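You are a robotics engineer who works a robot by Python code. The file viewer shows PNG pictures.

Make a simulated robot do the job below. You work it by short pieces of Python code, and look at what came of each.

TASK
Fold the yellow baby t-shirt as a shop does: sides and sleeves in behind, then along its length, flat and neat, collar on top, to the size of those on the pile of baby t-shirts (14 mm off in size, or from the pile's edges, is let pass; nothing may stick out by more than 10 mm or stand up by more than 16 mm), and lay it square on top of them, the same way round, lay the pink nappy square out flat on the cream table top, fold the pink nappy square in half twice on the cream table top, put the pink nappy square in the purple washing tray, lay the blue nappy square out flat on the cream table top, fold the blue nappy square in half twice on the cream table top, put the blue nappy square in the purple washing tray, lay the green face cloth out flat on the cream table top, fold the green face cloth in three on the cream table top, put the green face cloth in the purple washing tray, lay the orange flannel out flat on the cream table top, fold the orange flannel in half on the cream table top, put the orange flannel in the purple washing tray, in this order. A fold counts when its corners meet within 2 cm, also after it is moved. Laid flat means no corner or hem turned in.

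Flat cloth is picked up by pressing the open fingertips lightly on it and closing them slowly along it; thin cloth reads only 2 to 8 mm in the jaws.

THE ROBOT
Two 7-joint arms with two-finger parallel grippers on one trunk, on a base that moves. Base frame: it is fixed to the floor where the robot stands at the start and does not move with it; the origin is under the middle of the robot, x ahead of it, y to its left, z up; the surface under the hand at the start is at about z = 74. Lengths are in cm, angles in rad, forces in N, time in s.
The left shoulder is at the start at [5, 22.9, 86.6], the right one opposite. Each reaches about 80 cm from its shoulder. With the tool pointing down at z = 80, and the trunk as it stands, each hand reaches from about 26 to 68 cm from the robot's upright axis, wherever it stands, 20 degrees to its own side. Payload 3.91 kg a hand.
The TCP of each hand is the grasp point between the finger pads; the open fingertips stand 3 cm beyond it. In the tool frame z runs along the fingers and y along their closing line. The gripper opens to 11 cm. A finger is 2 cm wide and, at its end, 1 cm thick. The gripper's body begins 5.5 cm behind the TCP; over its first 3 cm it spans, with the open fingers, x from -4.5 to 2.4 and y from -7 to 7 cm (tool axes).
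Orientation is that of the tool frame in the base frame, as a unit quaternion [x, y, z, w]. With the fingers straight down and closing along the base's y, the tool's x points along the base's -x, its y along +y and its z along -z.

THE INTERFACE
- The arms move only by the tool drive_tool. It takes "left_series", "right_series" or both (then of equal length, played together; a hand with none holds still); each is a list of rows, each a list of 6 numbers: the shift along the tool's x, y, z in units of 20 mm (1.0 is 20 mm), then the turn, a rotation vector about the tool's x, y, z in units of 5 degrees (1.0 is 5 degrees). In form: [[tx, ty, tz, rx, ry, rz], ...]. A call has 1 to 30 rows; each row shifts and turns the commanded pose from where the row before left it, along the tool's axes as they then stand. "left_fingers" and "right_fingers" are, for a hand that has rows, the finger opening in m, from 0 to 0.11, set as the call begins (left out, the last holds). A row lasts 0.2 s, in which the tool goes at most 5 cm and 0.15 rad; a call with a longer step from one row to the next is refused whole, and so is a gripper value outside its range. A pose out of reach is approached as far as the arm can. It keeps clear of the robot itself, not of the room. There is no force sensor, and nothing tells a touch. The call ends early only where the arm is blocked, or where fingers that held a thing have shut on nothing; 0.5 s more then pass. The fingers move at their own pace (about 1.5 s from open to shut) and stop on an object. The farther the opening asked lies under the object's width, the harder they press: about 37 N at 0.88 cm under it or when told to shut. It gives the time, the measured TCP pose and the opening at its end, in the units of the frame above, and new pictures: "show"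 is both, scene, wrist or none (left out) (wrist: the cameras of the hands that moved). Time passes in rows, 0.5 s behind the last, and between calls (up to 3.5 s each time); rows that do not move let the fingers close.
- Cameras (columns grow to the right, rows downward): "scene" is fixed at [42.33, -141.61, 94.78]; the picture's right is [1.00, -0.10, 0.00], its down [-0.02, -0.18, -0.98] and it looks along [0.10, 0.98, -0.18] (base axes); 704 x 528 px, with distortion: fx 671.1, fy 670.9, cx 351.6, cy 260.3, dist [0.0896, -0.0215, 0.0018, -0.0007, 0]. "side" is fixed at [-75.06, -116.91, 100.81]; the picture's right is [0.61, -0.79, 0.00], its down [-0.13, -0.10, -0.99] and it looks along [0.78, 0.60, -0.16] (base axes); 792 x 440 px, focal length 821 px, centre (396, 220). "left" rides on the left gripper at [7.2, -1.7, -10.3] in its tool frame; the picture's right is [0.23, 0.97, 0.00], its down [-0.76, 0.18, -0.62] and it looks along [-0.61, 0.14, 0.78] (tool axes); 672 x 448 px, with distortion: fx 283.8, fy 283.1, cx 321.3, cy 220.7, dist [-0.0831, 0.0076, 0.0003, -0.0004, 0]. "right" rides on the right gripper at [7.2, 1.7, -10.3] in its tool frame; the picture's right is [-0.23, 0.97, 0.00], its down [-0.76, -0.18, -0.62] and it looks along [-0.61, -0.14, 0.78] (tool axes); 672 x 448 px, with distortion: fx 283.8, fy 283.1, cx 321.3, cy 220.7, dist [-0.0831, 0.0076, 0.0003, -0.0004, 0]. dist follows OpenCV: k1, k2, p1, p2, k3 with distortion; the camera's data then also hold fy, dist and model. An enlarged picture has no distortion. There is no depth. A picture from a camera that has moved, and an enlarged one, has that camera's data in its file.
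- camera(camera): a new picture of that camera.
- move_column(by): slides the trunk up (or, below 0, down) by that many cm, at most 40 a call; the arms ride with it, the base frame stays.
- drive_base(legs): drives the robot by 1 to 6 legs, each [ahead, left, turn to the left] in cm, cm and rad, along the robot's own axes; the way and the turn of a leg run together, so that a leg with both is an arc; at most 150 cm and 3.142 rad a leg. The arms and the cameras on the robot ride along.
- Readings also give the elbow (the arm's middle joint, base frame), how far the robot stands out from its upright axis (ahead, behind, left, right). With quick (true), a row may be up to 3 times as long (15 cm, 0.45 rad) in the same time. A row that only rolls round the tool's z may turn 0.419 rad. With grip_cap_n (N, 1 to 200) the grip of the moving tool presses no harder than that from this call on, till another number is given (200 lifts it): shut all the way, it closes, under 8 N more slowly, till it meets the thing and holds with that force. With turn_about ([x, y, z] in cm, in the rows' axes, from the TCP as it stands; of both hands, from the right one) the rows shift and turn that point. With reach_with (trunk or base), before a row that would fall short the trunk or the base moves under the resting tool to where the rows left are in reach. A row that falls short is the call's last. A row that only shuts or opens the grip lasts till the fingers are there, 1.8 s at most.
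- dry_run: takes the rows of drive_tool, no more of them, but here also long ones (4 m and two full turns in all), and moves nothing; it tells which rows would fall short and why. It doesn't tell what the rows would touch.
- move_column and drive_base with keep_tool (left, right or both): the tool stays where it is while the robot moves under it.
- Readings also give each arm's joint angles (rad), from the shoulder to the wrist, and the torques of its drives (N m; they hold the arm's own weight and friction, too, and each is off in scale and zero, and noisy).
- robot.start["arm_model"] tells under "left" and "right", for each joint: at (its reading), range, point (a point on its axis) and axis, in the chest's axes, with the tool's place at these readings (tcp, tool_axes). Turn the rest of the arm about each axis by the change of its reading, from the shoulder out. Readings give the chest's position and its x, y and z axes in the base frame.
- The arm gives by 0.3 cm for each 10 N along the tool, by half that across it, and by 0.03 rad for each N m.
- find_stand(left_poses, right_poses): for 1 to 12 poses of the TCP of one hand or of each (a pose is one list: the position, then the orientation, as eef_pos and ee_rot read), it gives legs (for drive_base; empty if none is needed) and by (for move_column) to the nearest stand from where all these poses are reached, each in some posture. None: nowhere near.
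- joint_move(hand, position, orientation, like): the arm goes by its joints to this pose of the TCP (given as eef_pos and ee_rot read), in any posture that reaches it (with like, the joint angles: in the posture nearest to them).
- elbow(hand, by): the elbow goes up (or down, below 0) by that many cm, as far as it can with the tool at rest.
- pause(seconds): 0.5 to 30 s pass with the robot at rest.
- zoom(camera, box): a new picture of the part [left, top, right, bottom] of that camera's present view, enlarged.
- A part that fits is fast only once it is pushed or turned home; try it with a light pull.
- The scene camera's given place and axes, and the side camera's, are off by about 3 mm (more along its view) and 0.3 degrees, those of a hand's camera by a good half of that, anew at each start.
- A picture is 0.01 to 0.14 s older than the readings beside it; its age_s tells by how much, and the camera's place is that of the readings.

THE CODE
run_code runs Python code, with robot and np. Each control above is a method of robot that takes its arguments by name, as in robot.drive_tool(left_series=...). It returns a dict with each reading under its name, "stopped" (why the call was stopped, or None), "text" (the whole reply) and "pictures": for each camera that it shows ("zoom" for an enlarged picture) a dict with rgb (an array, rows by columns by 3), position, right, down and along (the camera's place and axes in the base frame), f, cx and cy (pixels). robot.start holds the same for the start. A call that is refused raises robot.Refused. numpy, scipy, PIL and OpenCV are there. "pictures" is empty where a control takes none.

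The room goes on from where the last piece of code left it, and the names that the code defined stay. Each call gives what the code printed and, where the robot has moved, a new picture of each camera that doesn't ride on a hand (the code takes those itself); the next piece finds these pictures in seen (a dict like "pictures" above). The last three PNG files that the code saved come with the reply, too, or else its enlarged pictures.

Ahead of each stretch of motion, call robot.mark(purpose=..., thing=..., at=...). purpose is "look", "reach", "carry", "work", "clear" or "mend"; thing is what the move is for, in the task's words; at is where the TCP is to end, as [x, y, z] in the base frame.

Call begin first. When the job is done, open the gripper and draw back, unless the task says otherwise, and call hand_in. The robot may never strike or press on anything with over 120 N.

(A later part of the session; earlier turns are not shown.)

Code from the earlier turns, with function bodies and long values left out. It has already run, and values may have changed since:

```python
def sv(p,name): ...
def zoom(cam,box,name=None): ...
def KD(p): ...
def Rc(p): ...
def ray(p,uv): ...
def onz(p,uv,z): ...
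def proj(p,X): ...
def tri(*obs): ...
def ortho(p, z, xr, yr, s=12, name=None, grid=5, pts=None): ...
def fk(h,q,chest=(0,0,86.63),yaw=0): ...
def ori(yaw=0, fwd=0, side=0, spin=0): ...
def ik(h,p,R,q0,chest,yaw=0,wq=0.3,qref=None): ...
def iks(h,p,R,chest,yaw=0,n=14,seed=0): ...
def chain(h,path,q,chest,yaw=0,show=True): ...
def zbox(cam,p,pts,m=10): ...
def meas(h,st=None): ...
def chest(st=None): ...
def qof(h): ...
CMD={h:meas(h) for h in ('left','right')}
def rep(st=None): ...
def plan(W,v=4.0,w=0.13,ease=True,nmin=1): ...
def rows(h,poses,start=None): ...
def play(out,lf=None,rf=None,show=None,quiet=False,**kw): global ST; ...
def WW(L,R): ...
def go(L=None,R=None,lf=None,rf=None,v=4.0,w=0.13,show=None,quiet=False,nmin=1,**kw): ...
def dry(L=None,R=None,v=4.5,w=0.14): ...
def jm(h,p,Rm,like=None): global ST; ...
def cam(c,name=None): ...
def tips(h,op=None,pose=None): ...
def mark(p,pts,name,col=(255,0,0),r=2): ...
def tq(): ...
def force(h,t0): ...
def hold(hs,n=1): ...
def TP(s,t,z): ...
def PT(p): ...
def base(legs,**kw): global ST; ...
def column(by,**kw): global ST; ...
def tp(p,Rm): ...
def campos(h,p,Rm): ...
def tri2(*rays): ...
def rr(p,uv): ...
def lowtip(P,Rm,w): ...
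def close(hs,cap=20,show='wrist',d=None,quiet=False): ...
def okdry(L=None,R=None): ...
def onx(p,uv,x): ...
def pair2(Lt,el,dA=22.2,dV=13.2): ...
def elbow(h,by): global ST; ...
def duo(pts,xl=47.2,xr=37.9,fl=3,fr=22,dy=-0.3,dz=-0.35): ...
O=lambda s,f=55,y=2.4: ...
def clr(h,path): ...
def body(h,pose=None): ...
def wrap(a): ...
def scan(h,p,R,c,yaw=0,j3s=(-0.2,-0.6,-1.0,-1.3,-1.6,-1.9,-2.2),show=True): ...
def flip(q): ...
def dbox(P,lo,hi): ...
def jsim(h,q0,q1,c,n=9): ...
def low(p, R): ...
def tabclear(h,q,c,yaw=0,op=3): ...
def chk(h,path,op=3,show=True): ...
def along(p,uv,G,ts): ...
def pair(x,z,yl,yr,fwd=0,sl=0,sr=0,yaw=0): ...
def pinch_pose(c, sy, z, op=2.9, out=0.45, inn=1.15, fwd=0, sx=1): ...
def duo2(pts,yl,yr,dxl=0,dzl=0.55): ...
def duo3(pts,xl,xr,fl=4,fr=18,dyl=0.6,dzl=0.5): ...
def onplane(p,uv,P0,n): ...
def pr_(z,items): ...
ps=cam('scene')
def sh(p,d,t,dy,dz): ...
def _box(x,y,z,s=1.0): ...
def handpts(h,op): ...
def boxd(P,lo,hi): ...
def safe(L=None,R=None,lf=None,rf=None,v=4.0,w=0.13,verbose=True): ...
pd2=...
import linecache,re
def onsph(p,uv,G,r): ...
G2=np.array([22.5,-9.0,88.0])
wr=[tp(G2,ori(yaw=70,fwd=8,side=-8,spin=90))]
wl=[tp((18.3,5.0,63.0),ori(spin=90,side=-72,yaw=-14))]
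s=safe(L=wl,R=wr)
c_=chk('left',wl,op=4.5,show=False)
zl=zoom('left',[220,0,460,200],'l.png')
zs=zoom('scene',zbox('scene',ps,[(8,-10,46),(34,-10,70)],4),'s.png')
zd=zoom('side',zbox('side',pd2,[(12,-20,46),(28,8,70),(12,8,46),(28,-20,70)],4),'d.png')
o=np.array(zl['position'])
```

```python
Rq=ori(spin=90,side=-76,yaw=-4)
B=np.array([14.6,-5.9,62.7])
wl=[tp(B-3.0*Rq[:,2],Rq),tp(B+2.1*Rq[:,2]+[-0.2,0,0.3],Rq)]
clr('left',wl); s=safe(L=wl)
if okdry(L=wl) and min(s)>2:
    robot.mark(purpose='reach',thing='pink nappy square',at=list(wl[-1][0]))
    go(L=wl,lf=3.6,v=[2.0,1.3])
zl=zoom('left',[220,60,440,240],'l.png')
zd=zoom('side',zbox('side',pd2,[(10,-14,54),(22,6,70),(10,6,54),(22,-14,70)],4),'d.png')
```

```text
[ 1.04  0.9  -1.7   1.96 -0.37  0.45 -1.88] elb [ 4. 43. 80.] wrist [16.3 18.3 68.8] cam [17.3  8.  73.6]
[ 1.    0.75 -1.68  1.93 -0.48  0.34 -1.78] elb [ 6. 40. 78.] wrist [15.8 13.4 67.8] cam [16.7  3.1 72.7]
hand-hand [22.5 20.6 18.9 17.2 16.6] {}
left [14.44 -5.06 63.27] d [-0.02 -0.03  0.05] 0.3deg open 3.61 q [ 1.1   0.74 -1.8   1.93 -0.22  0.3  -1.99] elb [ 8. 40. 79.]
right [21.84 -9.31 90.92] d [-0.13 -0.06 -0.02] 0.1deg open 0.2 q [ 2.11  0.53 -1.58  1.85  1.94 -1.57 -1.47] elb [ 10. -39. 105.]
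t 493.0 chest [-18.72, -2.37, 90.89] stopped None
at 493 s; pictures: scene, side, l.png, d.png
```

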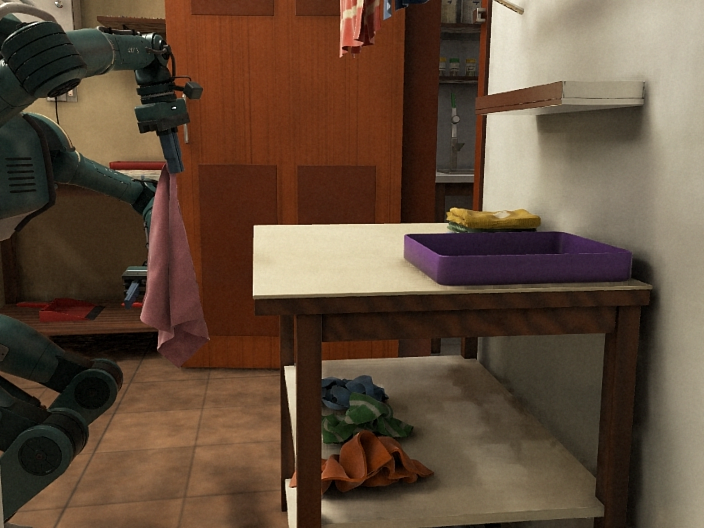

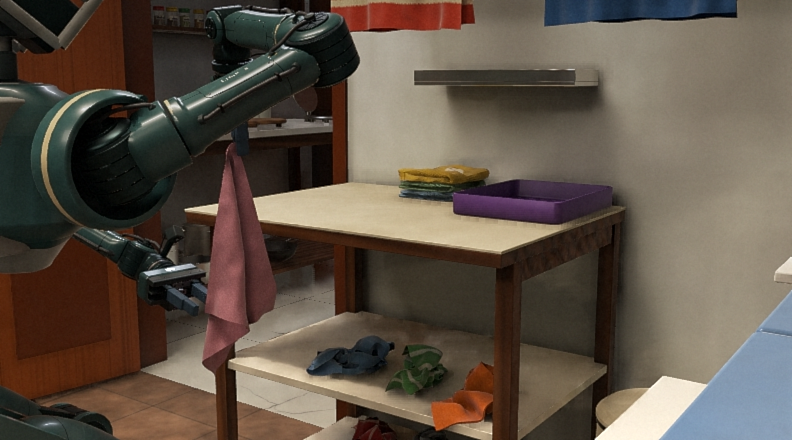

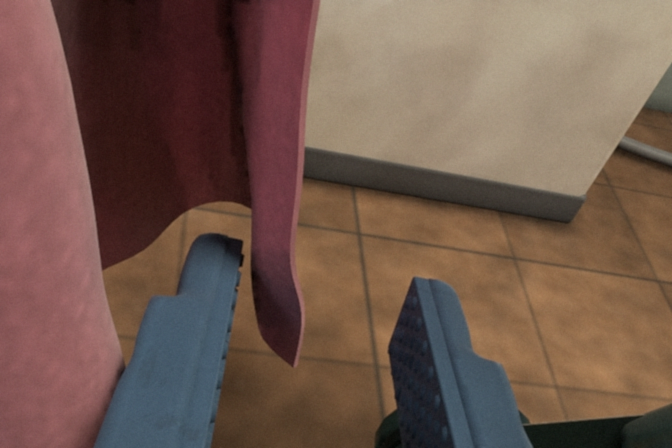

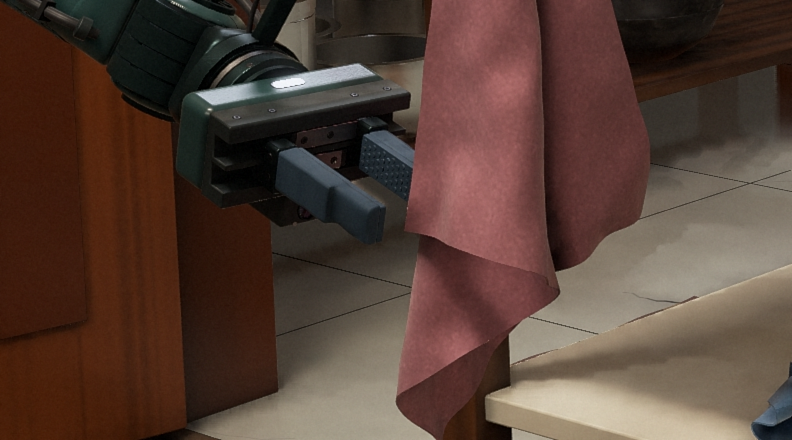

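```python
X,res=tri((zl,(296,366)),(zd,(406,231))); p,Rm=meas('left'); loc=Rm.T@(X-p); print(X,res,loc.round(2))
# want corner at tool x=-0.9 (lower finger edge), z=0.9 (2.1 deep)
adj=np.array([np.clip(loc[0]+0.9,-1,1),0,np.clip(loc[2]-0.9,-1,1.5)]); print(adj)
if np.linalg.norm(adj)>0.35:
    close(['left'],cap=30,d={'left':tuple(Rm@adj)},show=None)
else: close(['left'],cap=30,show=None)
zl=zoom('left',[220,60,440,240],'l.png')
zd=zoom('side',zbox('side',pd2,[(10,-14,54),(22,6,70),(10,6,54),(22,-14,70)],4),'d.png')
```

```text
[14.51 -6.56 61.55] [0.09, 0.09] [-1.3  -0.17  1.87]
[-0.40499057  0.          0.9658827 ]
left [14.41 -5.83 62.67] d [0.   0.04 0.08] 0.3deg open 0.2 q [ 1.08  0.71 -1.79  1.91 -0.23  0.29 -2.  ] elb [ 8. 39. 79.]
right [21.84 -9.31 90.9 ] d [-0.13 -0.06 -0.04] 0.1deg open 0.2 q [ 2.11  0.53 -1.58  1.85  1.93 -1.57 -1.47] elb [ 10. -39. 105.]
t 494.6 chest [-18.72, -2.37, 90.89] stopped None
at 495 s; pictures: scene, side, l.png, d.png
```

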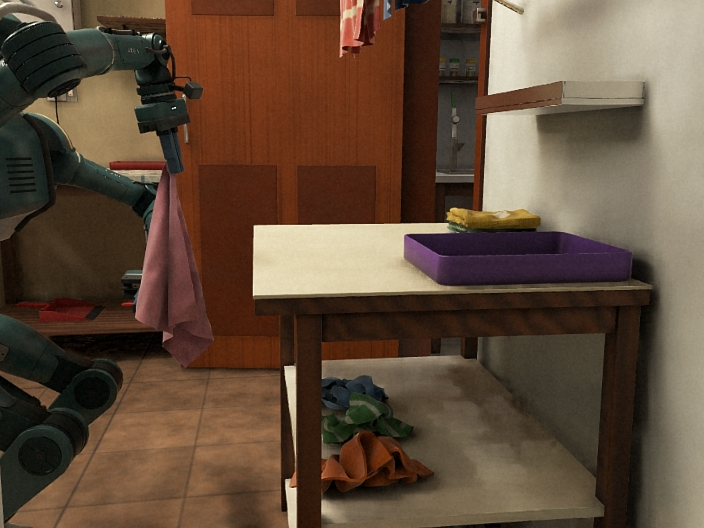

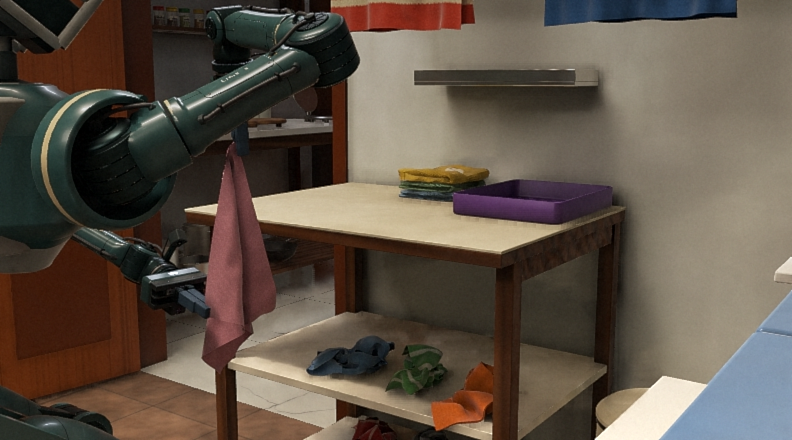

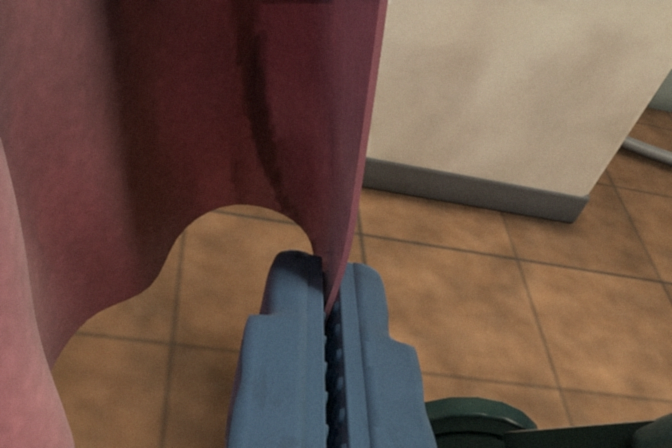

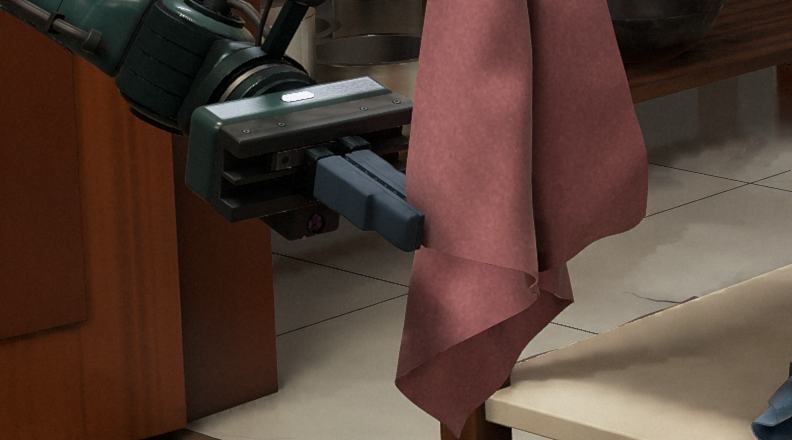

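```python
wL=[tp((15.3,1.5,66),ori(yaw=-3,side=-66,spin=90)),tp((16.3,8.5,74.5),ori(yaw=-2,side=-38,spin=90)),tp((17.5,12.0,82),ori(side=-2,fwd=3,spin=90))]
wR=[tp((20.8,-11.5,86.8),ori(yaw=46,fwd=7,side=-7,spin=90)),tp((19,-14,84.3),ori(yaw=22,fwd=5,side=-5,spin=90)),tp((17.5,-15.0,82),ori(fwd=3,side=-2,spin=90))]
print([np.linalg.norm((a[0]+3*a[1][:,2])-(b[0]+3*b[1][:,2])).round(1) for a,b in zip(wL,wR)])
clr('left',wL)
if okdry(L=wL,R=wR) and min(safe(L=wL,R=wR))>2:
    robot.mark(purpose='work',thing='pink nappy square',at=list(wL[-1][0]))
    go(L=wL,R=wR,v=3,w=0.12)
zd=zoom('side',zbox('side',pd2,[(17,-20,48),(17,16,88),(17,16,48),(17,-20,88)],4),'d.png'); pl=cam('left','l.png'); pr=cam('right','r.png')
```

```text
[np.float64(25.1), np.float64(24.7), np.float64(27.0)]
[ 1.3   1.04 -1.83  2.09 -0.64  0.45 -1.5 ] elb [ 3. 46. 86.] wrist [16.4 21.6 75. ] cam [17.5 10.6 78. ]
[ 1.7   1.14 -1.69  2.23 -1.15  0.98 -0.63] elb [ 1. 48. 93.] wrist [16.8 22.  91.8] cam [18.1 11.  89.4]
[ 2.18  0.78 -1.79  2.11 -1.14  1.5  -0.29] elb [  6.  41. 104.] wrist [ 16.3  12.8 104. ] cam [18.5  5.3 95.6]
hand-hand [17.  17.9 19.  19.9 18.6 17.3 16.5 15.8 15.3 14.9 14.5 13.9 13.4] {}
left [17.26 12.15 85.06] d [-0.08  0.05  0.07] 0.4deg open 0.2 q [ 2.5   0.69 -2.16  2.11 -0.97  1.27 -0.42] elb [  2.  39. 110.]
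right [ 17.34 -14.92  84.97] d [-0.   -0.02 -0.02] 0.3deg open 0.2 q [ 2.19  0.66 -1.81  2.06  2.02 -1.51 -0.25] elb [  7. -43. 105.]
t 499.5 chest [-18.72, -2.36, 90.86] stopped None
at 501 s; pictures: scene, side, d.png, l.png, r.png
```

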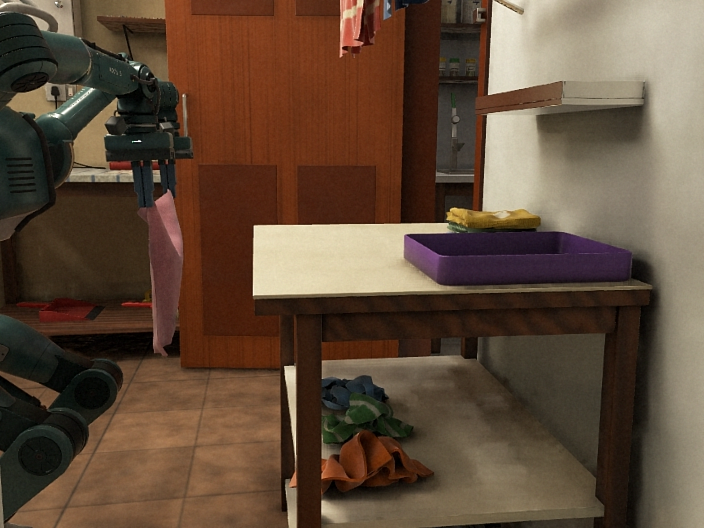

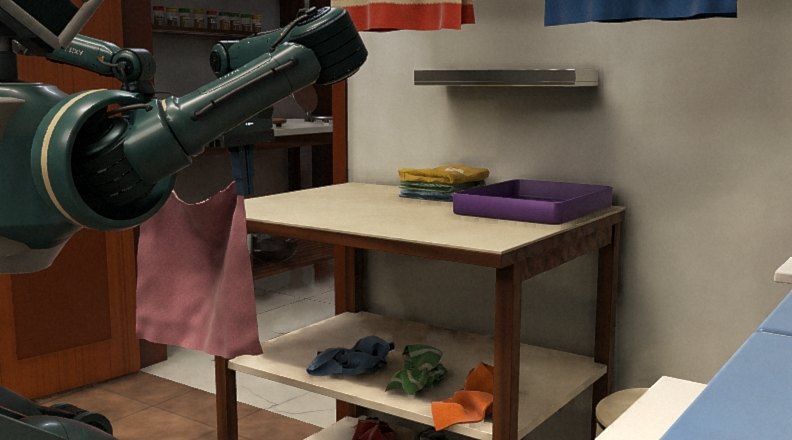

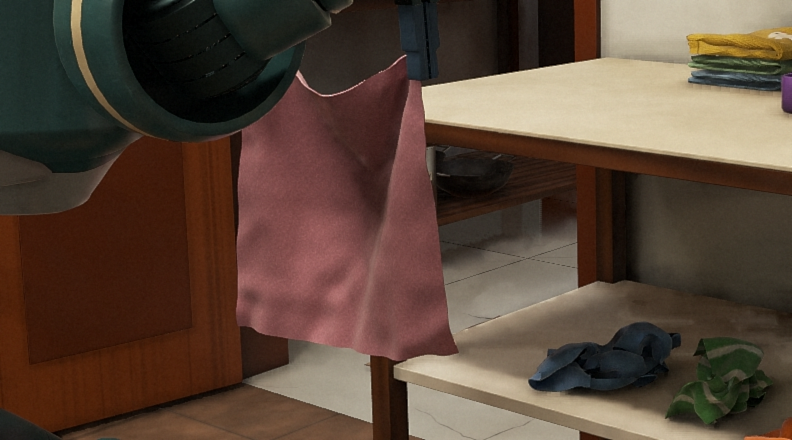

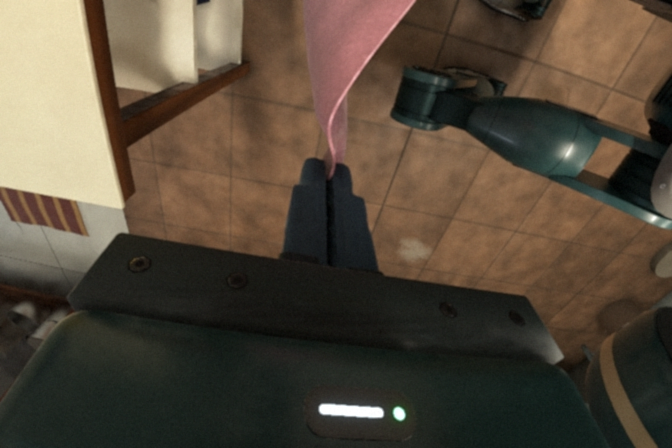

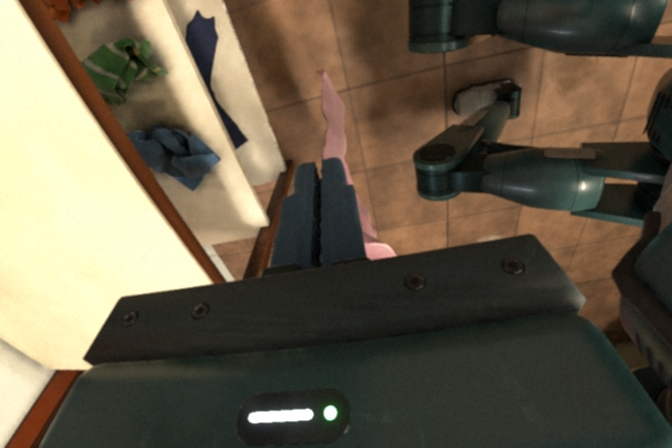

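```python
robot.mark(purpose='work',thing='pink nappy square',at=[68.3,13.2,77.8])
base([[25.6,0.6,0.003]])
yc=-1.5
W=[pair(x,z,yc+hw,yc-hw,f,0,0) for x,z,f,hw in [(47,80.8,1,14.6),(54,79.2,0,14.8),(62,77.2,0,14.8),(67,75.6,0,14.8)]]
wL=[w[0] for w in W]; wR=[w[1] for w in W]
s=safe(L=wL,R=wR)
if okdry(L=wL,R=wR) and min(s)>2:
    go(L=wL,R=wR,v=[1.8,2.6,2.6,1.6])
    pl=cam('left','l.png'); pr=cam('right','r.png'); zd=zoom('side',[200,120,470,270],'d.png')
```

```text
[6.26, -1.75, -0.002] [41.0, 30.0, 48.0, 47.0]
left [42.37 12.8  85.05] d [0. 0. 0.] 0.0deg open 0.2 q [ 2.5   0.68 -2.16  2.11 -0.97  1.27 -0.42] elb [ 27.  39. 110.]
right [ 42.56 -14.21  84.98] d [0. 0. 0.] 0.0deg open 0.2 q [ 2.19  0.66 -1.81  2.07  2.01 -1.51 -0.25] elb [ 33. -42. 105.]
t 502.9 chest [6.44, -1.8, 90.85] stopped None
hand-hand [14.5 15.7 15.9 16.  16.  16.  16.  16. ] {'washing1': np.float64(4.7), 'pile': np.float64(4.3)}
left [67.04 13.35 78.74] d [0.04 0.05 0.14] 0.2deg open 0.2 q [ 1.94  0.24 -2.15  0.92 -0.99  1.44 -1.05] elb [ 40.  27. 101.]
right [ 66.97 -16.29  78.57] d [-0.03  0.01 -0.03] 0.3deg open 0.2 q [ 1.81  0.28 -1.85  0.92  1.88 -1.55 -0.98] elb [ 41. -31.  98.]
t 506.3 chest [6.48, -1.81, 90.87] stopped None
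at 506 s; pictures: scene, side, l.png, r.png, d.png
```

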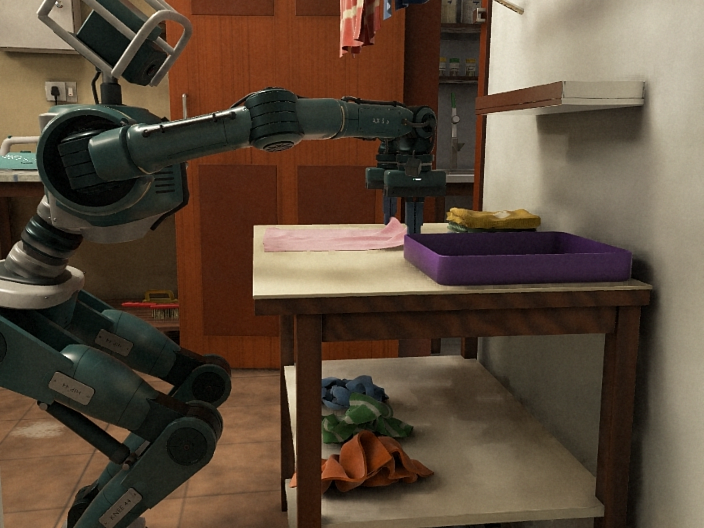

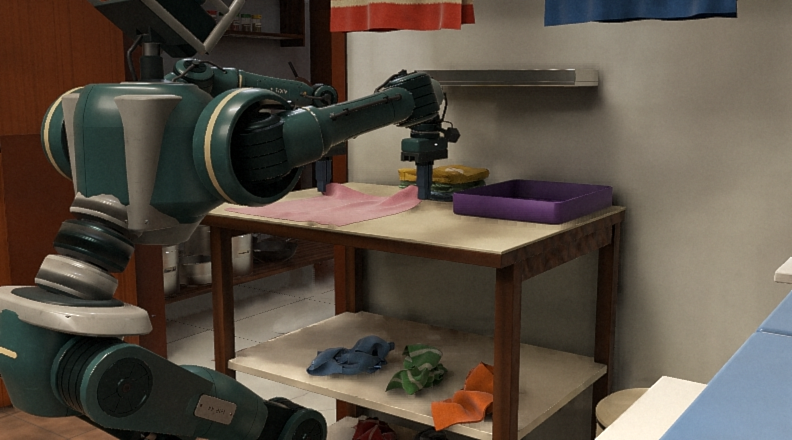

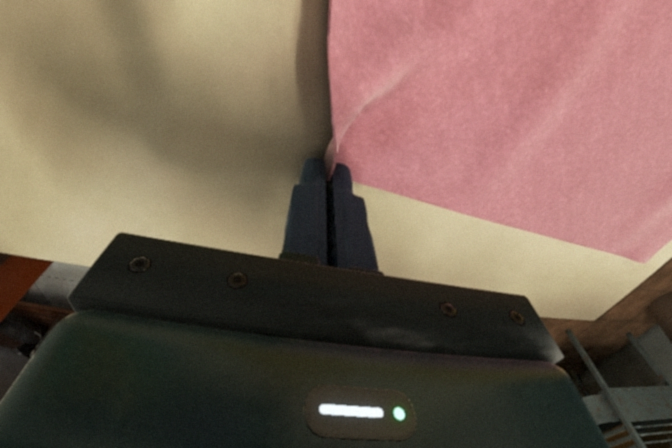

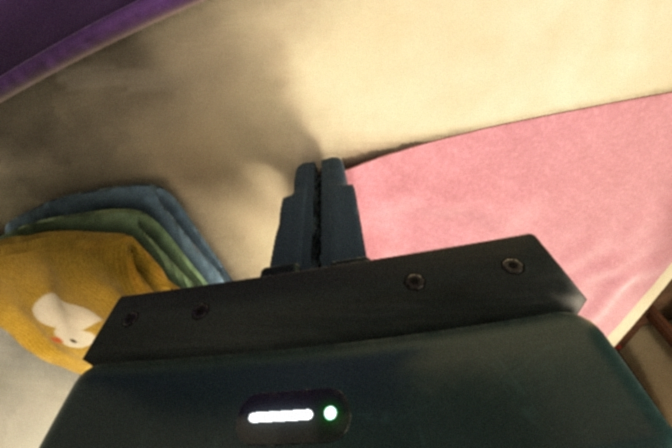

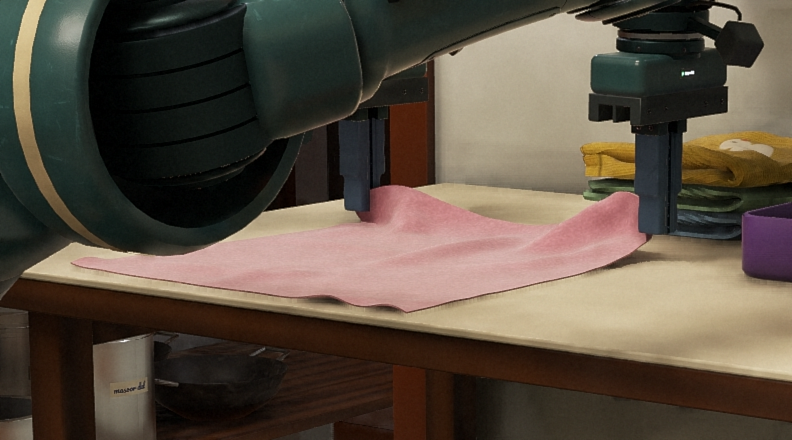

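```python
yl,yr=yc+14.9,yc-14.9
wL=[tp((67.9,yl,74.8),ori(fwd=-3,spin=90))]; wR=[tp((67.9,yr,74.25),ori(fwd=-3,spin=90))]
w2L=[tp((70.9,yl+0.3,74.9),ori(fwd=5,spin=90)),tp((71.0,yl+0.3,78.0),ori(fwd=6,spin=90))]
w2R=[tp((70.9,yr+0.3,74.3),ori(fwd=5,spin=90)),tp((71.0,yr+0.3,77.6),ori(fwd=6,spin=90))]
s=safe(L=wL+w2L,R=wR+w2R,lf=2.6,rf=2.6)
if okdry(L=wL+w2L,R=wR+w2R) and min(s)>0.3:
    go(L=wL,R=wR,v=0.9,quiet=True)
    robot.mark(purpose='clear',thing='pink nappy square',at=list(w2L[-1][0]))
    play(hold(['left','right'],2),lf=2.9,rf=2.9,quiet=True,grip_cap_n=200)
    go(L=w2L,R=w2R,v=[1.0,1.6],w=0.08)
    pl=cam('left','l.png'); pr=cam('right','r.png'); zd=zoom('side',[200,120,470,270],'d.png')
```

```text
hand-hand [16.2 16.2 16.2 16.2] {'pile': np.float64(1.3)}
left [70.72 13.69 81.04] d [ 0.03 -0.01  0.06] 0.2deg open 2.88 q [ 1.92  0.18 -2.13  0.73 -1.02  1.43 -1.13] elb [ 41.  25. 100.]
right [ 70.71 -16.1   80.61] d [ 0.02 -0.    0.03] 0.2deg open 2.88 q [ 1.82  0.19 -1.87  0.72  1.87 -1.5  -1.07] elb [ 42. -29.  98.]
t 509.8 chest [6.5, -1.8, 90.9] stopped None
at 510 s; pictures: scene, side, l.png, r.png, d.png
```

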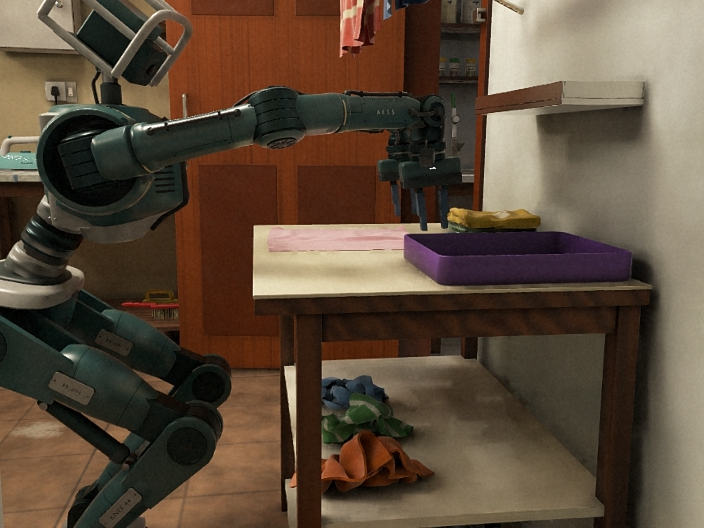

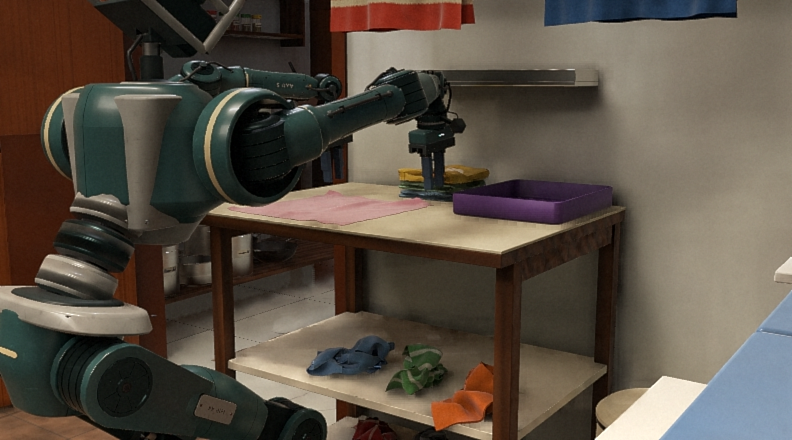

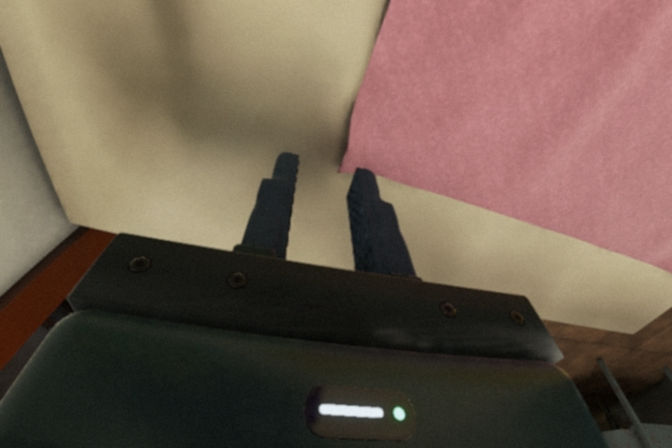

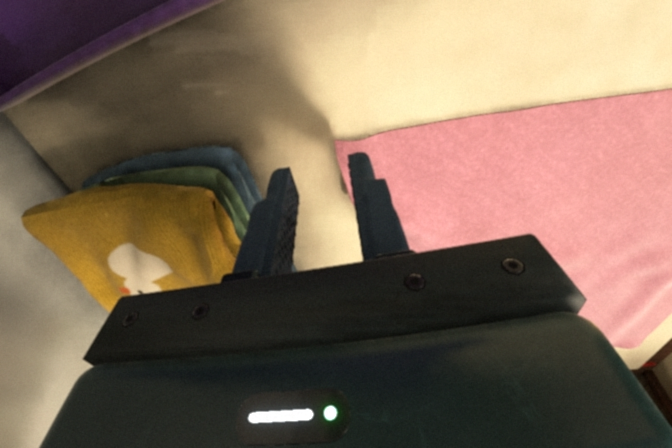

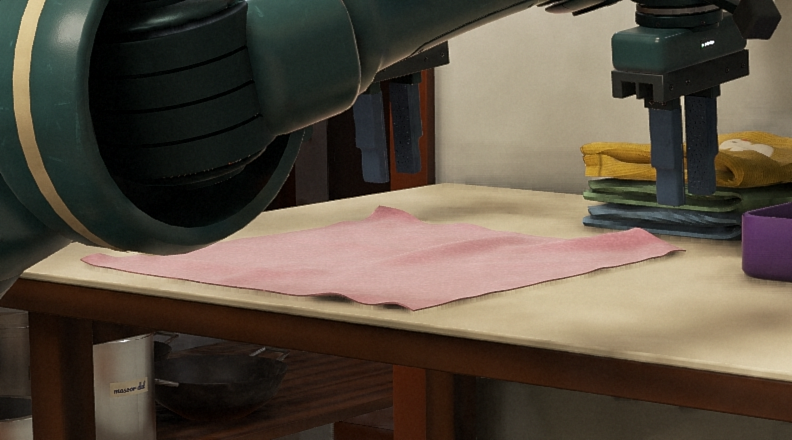

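```python
ST=robot.pause(seconds=0.6)
zl=zoom('left',[280,120,400,200],'l.png'); zr=zoom('right',[280,100,400,180],'r.png')
print('NR',onz(zd,(414,310),74.3),'NL',onz(zd,(82,260),74.4),'FR',onz(zd,(685,250),74.3))
print('FL',tri((pl,(339,173)),(zd,(381,206))))
print(onz(pr,(335,140),73.9),onz(pl,(339,173),75.3))
zs=zoom('scene',[250,200,420,270],'s.png')
```

```text
NR [ 40.56902122 -15.46610552  74.3       ] NL [41.60242321 17.65608141 74.4       ] FR [ 73.10632099 -14.17106586  74.3       ]
FL (array([70.13, 14.23, 75.84]), [0.26, 0.26])
[ 70.51614495 -16.39231498  73.9       ] [69.92731843 14.75284068 75.3       ]
at 510 s; pictures: scene, side, l.png, r.png, s.png
```

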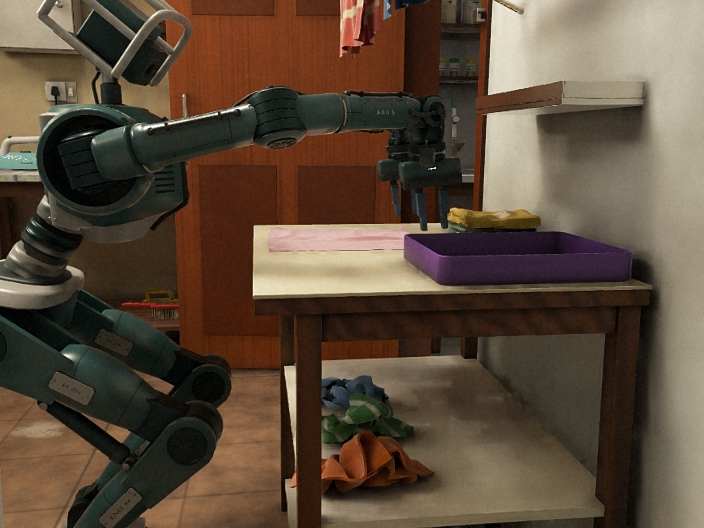

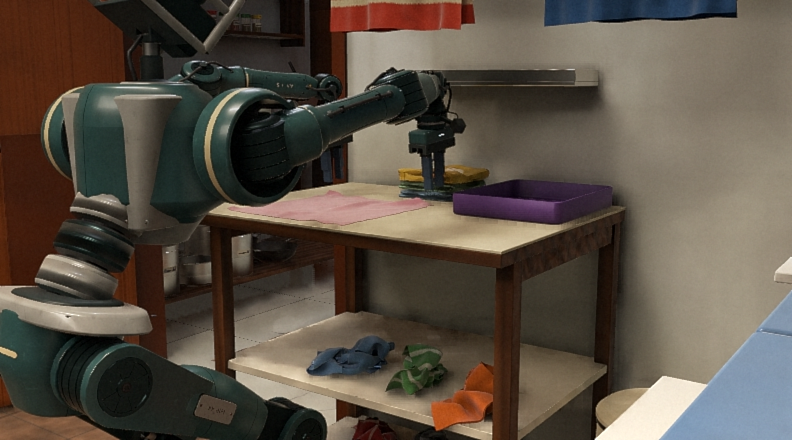

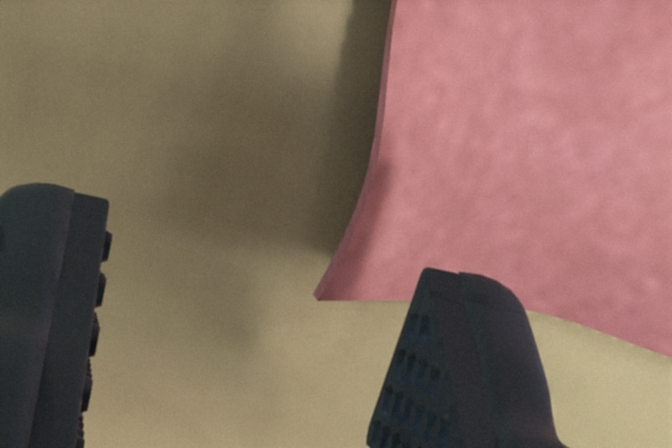

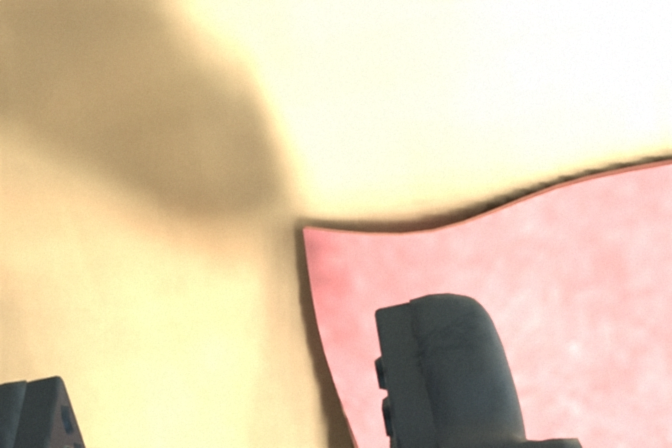

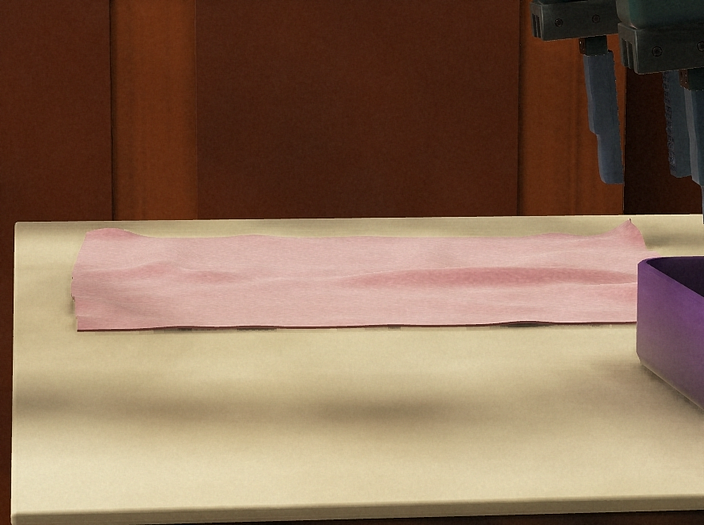

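```python
cR=onz(zr,(304,228),74.1); cL=np.array([70.5,14.55,74.6]); print(cR)
Rt=ori(fwd=-4,spin=90)
pL=pinch_pose(cL,1,74.25,op=2.9,out=0.35,inn=1.05); pR=pinch_pose(cR,-1,73.6,op=2.9,out=0.35,inn=1.05); print(pL,pR)
wL=[tp(pL+[0,0,2.0],Rt),tp(pL,Rt)]; wR=[tp(pR+[0,0,2.0],Rt),tp(pR,Rt)]
s=safe(L=wL,R=wR)
if okdry(L=wL,R=wR):
    robot.mark(purpose='reach',thing='pink nappy square',at=list(wL[-1][0]))
    go(L=wL,R=wR,v=[1.3,0.9],w=0.08)
    zl=zoom('left',[240,110,420,230],'l.png'); zr=zoom('right',[240,110,420,230],'r.png')
```

```text
[ 70.50260477 -16.50010536  74.1       ]
[69.4  13.5  74.25] [ 69.40260477 -15.45010536  73.6       ]
hand-hand [15.5 15.4] {'pile': np.float64(0.7)}
left [69.67 13.53 77.63] d [0.06 0.03 0.39] 0.5deg open 2.86 q [ 1.79  0.08 -2.12  0.48 -0.98  1.59 -1.24] elb [42. 22. 97.]
right [ 69.63 -15.44  76.84] d [0.02 0.01 0.25] 0.3deg open 2.88 q [ 1.71  0.05 -1.85  0.44  1.9  -1.65 -1.2 ] elb [ 42. -24.  95.]
t 512.0 chest [6.45, -1.82, 90.92] stopped None
at 512 s; pictures: scene, side, l.png, r.png
```

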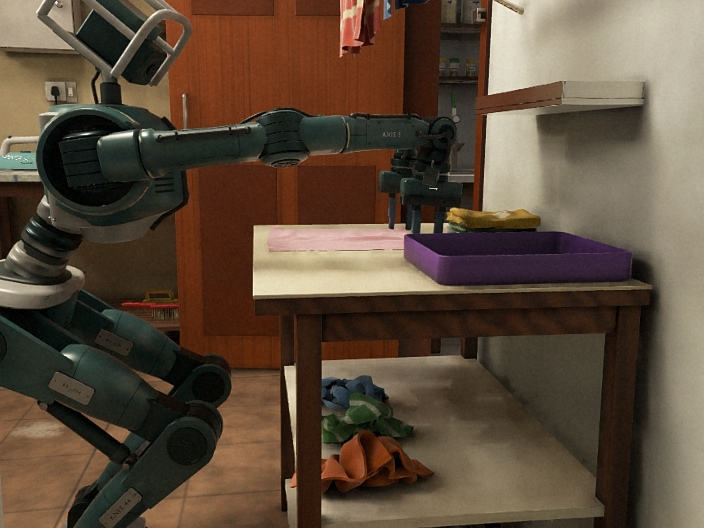

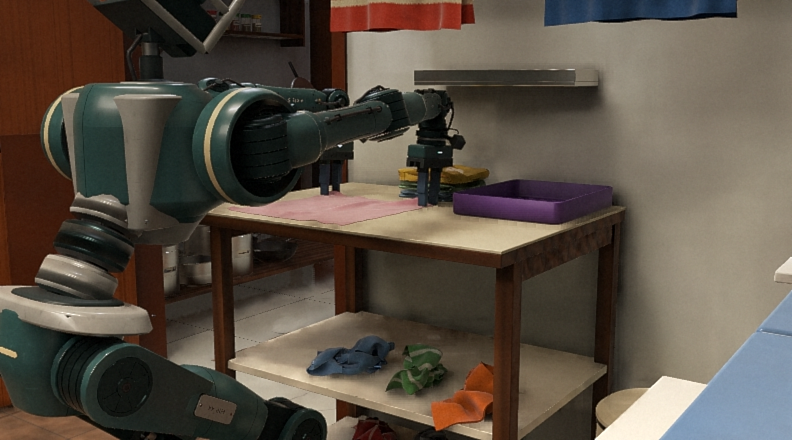

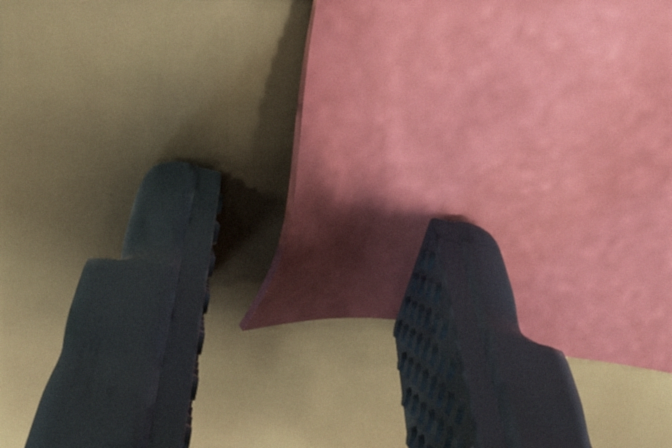

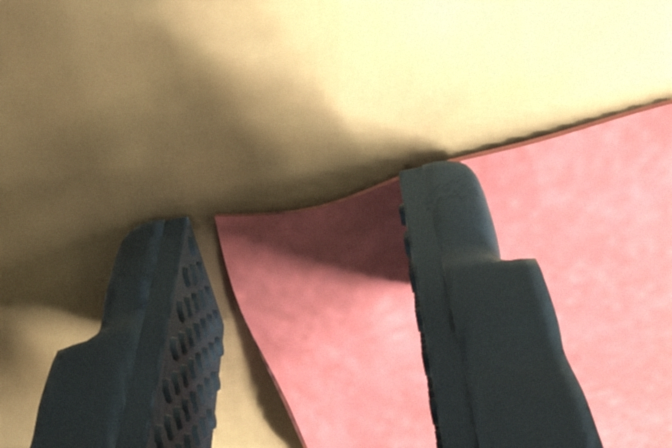

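```python
close(['left','right'],cap=30,d={'left':(-0.8,0,0.12),'right':(-0.8,0,0.0)},show=None)
if min(ST['left_opening'],ST['right_opening'])>0.12:
    robot.mark(purpose='work',thing='pink nappy square',at=[40,13.3,77.5])
    wL,wR=duo2([(68.3,75.8,-2),(66.5,78.8,3),(63,81.3,9),(59,82.4,14)],(13.5,13.4),(-15.45,-15.5),dxl=0.0)
    if okdry(L=wL,R=wR):
        go(L=wL,R=wR,v=[1.3,2.2,2.2,2.2],w=0.1,quiet=True)
        base([[-8,0,0]])
        wL,wR=duo2([(46.5,80.4,26),(42.8,77.4,32)],(13.3,13.2),(-15.6,-15.7),dxl=0.0)
        if okdry(L=wL,R=wR): go(L=wL,R=wR,v=2.0,w=0.1)
pl=cam('left','l.png'); pr=cam('right','r.png'); zd=zoom('side',[200,150,430,260],'d.png')
```

```text
left [68.85 13.55 77.6 ] d [0.04 0.05 0.24] 0.3deg open 0.2 q [ 1.82  0.13 -2.12  0.62 -0.98  1.56 -1.18] elb [42. 24. 98.]
right [ 68.82 -15.46  76.79] d [ 0.01 -0.01  0.2 ] 0.3deg open 0.17 q [ 1.73  0.13 -1.84  0.59  1.9  -1.62 -1.13] elb [ 42. -27.  95.]
t 513.5 chest [6.47, -1.81, 90.9] stopped None
[-2.14, -1.81, -0.005] [56.0, 30.0, 44.0, 45.0]
left [50.06 13.41 85.85] d [0. 0. 0.] 0.0deg open 0.17 q [ 2.32  0.5  -2.2   1.62 -1.12  1.22 -0.67] elb [ 25.  35. 109.]
right [ 50.08 -15.55  85.34] d [0. 0. 0.] 0.0deg open 0.17 q [ 2.09  0.56 -1.87  1.61  1.8  -1.41 -0.57] elb [ 27. -40. 104.]
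t 517.3 chest [-1.73, -1.81, 90.79] stopped None
left [41.19 13.18 80.54] d [-0.02 -0.02  0.05] 0.3deg open 0.17 q [ 2.35  0.7  -2.2   2.26 -1.75  1.09 -0.01] elb [ 22.  40. 107.]
right [ 41.28 -15.81  79.95] d [ 0.07 -0.11  0.01] 0.3deg open 0.17 q [ 2.13  0.74 -1.98  2.26  1.31 -1.26 -0.01] elb [ 24. -44. 103.]
t 520.1 chest [-1.73, -1.83, 90.85] stopped None
at 520 s; pictures: scene, side, l.png, r.png, d.png
```

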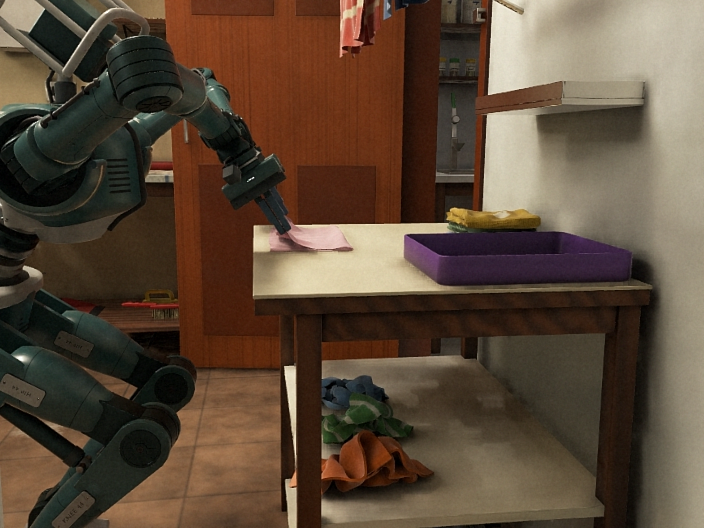

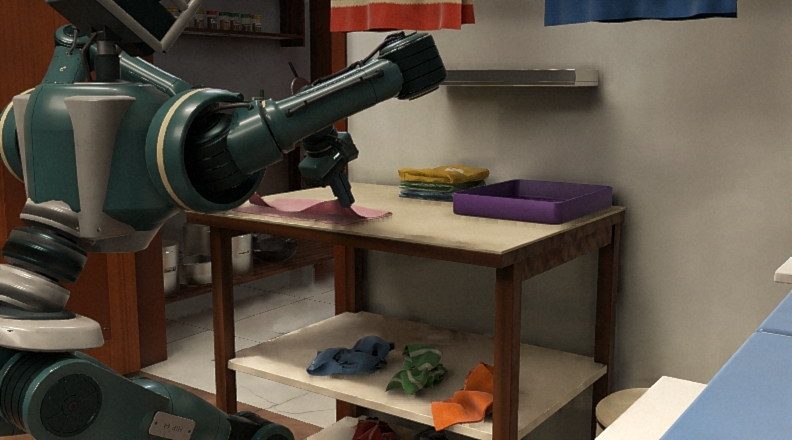

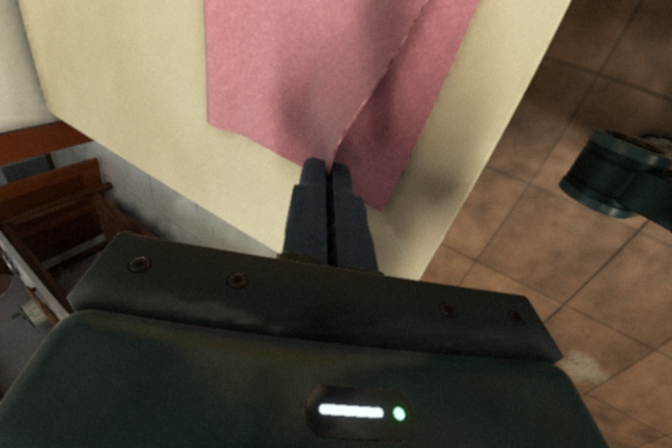

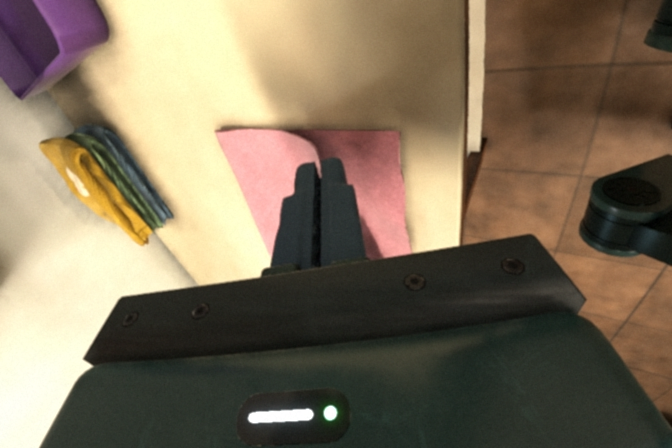

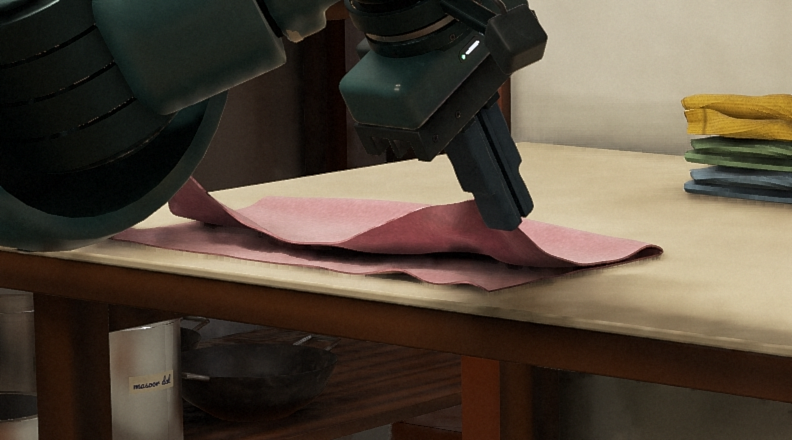

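```python
nL=onz(pl,(383,210),74.75); nR=onz(pr,(399,131),73.95); print(nL,nR, onz(pl,(208,123),75),onz(pr,(216,131),74.2))
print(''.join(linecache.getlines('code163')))
```

```text
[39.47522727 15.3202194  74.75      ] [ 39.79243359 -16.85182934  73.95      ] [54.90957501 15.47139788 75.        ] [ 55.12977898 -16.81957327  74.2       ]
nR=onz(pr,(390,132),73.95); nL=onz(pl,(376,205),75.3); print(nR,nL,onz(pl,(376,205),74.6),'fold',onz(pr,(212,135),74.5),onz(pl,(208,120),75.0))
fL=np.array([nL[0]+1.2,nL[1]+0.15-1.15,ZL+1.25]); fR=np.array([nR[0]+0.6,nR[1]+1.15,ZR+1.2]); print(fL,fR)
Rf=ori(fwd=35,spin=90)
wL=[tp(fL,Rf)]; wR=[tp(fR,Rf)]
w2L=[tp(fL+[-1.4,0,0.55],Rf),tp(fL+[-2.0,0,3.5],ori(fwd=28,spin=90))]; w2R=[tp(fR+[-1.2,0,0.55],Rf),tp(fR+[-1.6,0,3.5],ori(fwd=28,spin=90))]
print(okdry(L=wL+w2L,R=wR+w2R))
at 520 s; pictures: none, as the robot has not moved
```

```python
Rf=ori(fwd=35,spin=90)
fL=np.array([41.85,14.0,75.75]); fR=np.array([42.15,-15.75,75.05])
go(L=[tp(fL,Rf)],R=[tp(fR,Rf)],v=1.0)
zl=zoom('left',[250,110,430,230],'l0.png')
robot.mark(purpose='clear',thing='pink nappy square',at=list(tp(fL+[-2,0,3.5],Rf)[0]))
w2L=[tp(fL+[-0.5,0,0.55],Rf),tp(fL+[-1.7,0,1.0],Rf),tp(fL+[-2.0,0,3.6],ori(fwd=28,spin=90))]
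w2R=[tp(fR+[-0.5,0,0.55],Rf),tp(fR+[-1.7,0,1.0],Rf),tp(fR+[-2.0,0,3.6],ori(fwd=28,spin=90))]
go(L=w2L,R=w2R,lf=1.9,rf=1.9,v=[0.3,0.7,1.6],w=0.08,grip_cap_n=200)
pl=cam('left'); pr=cam('right'); zl=zoom('left',[160,70,430,250],'l.png'); zr=zoom('right',[170,70,410,230],'r.png'); zd=zoom('side',[200,150,430,260],'d.png')
```

```text
left [40.11 13.94 78.19] d [-0.02 -0.06 -0.02] 0.1deg open 0.17 q [ 2.26  0.75 -2.19  2.35 -1.95  1.14  0.1 ] elb [ 22.  41. 105.]
right [ 40.43 -15.87  77.55] d [ 0.   -0.12  0.04] 0.3deg open 0.17 q [ 2.1   0.73 -2.04  2.33  1.15 -1.25  0.11] elb [ 25. -44. 102.]
t 521.4 chest [-1.74, -1.82, 90.75] stopped None
left [38.46 13.98 82.06] d [ 0.02 -0.02  0.06] 0.2deg open 1.88 q [ 2.35  0.78 -2.1   2.31 -1.62  1.2  -0.09] elb [ 21.  42. 106.]
right [ 38.75 -15.88  81.35] d [ 0.01 -0.13  0.05] 0.3deg open 1.88 q [ 2.18  0.76 -1.94  2.29  1.45 -1.3  -0.04] elb [ 23. -45. 104.]
t 523.7 chest [-1.75, -1.82, 90.75] stopped None
at 524 s; pictures: scene, side, l.png, r.png, d.png
```

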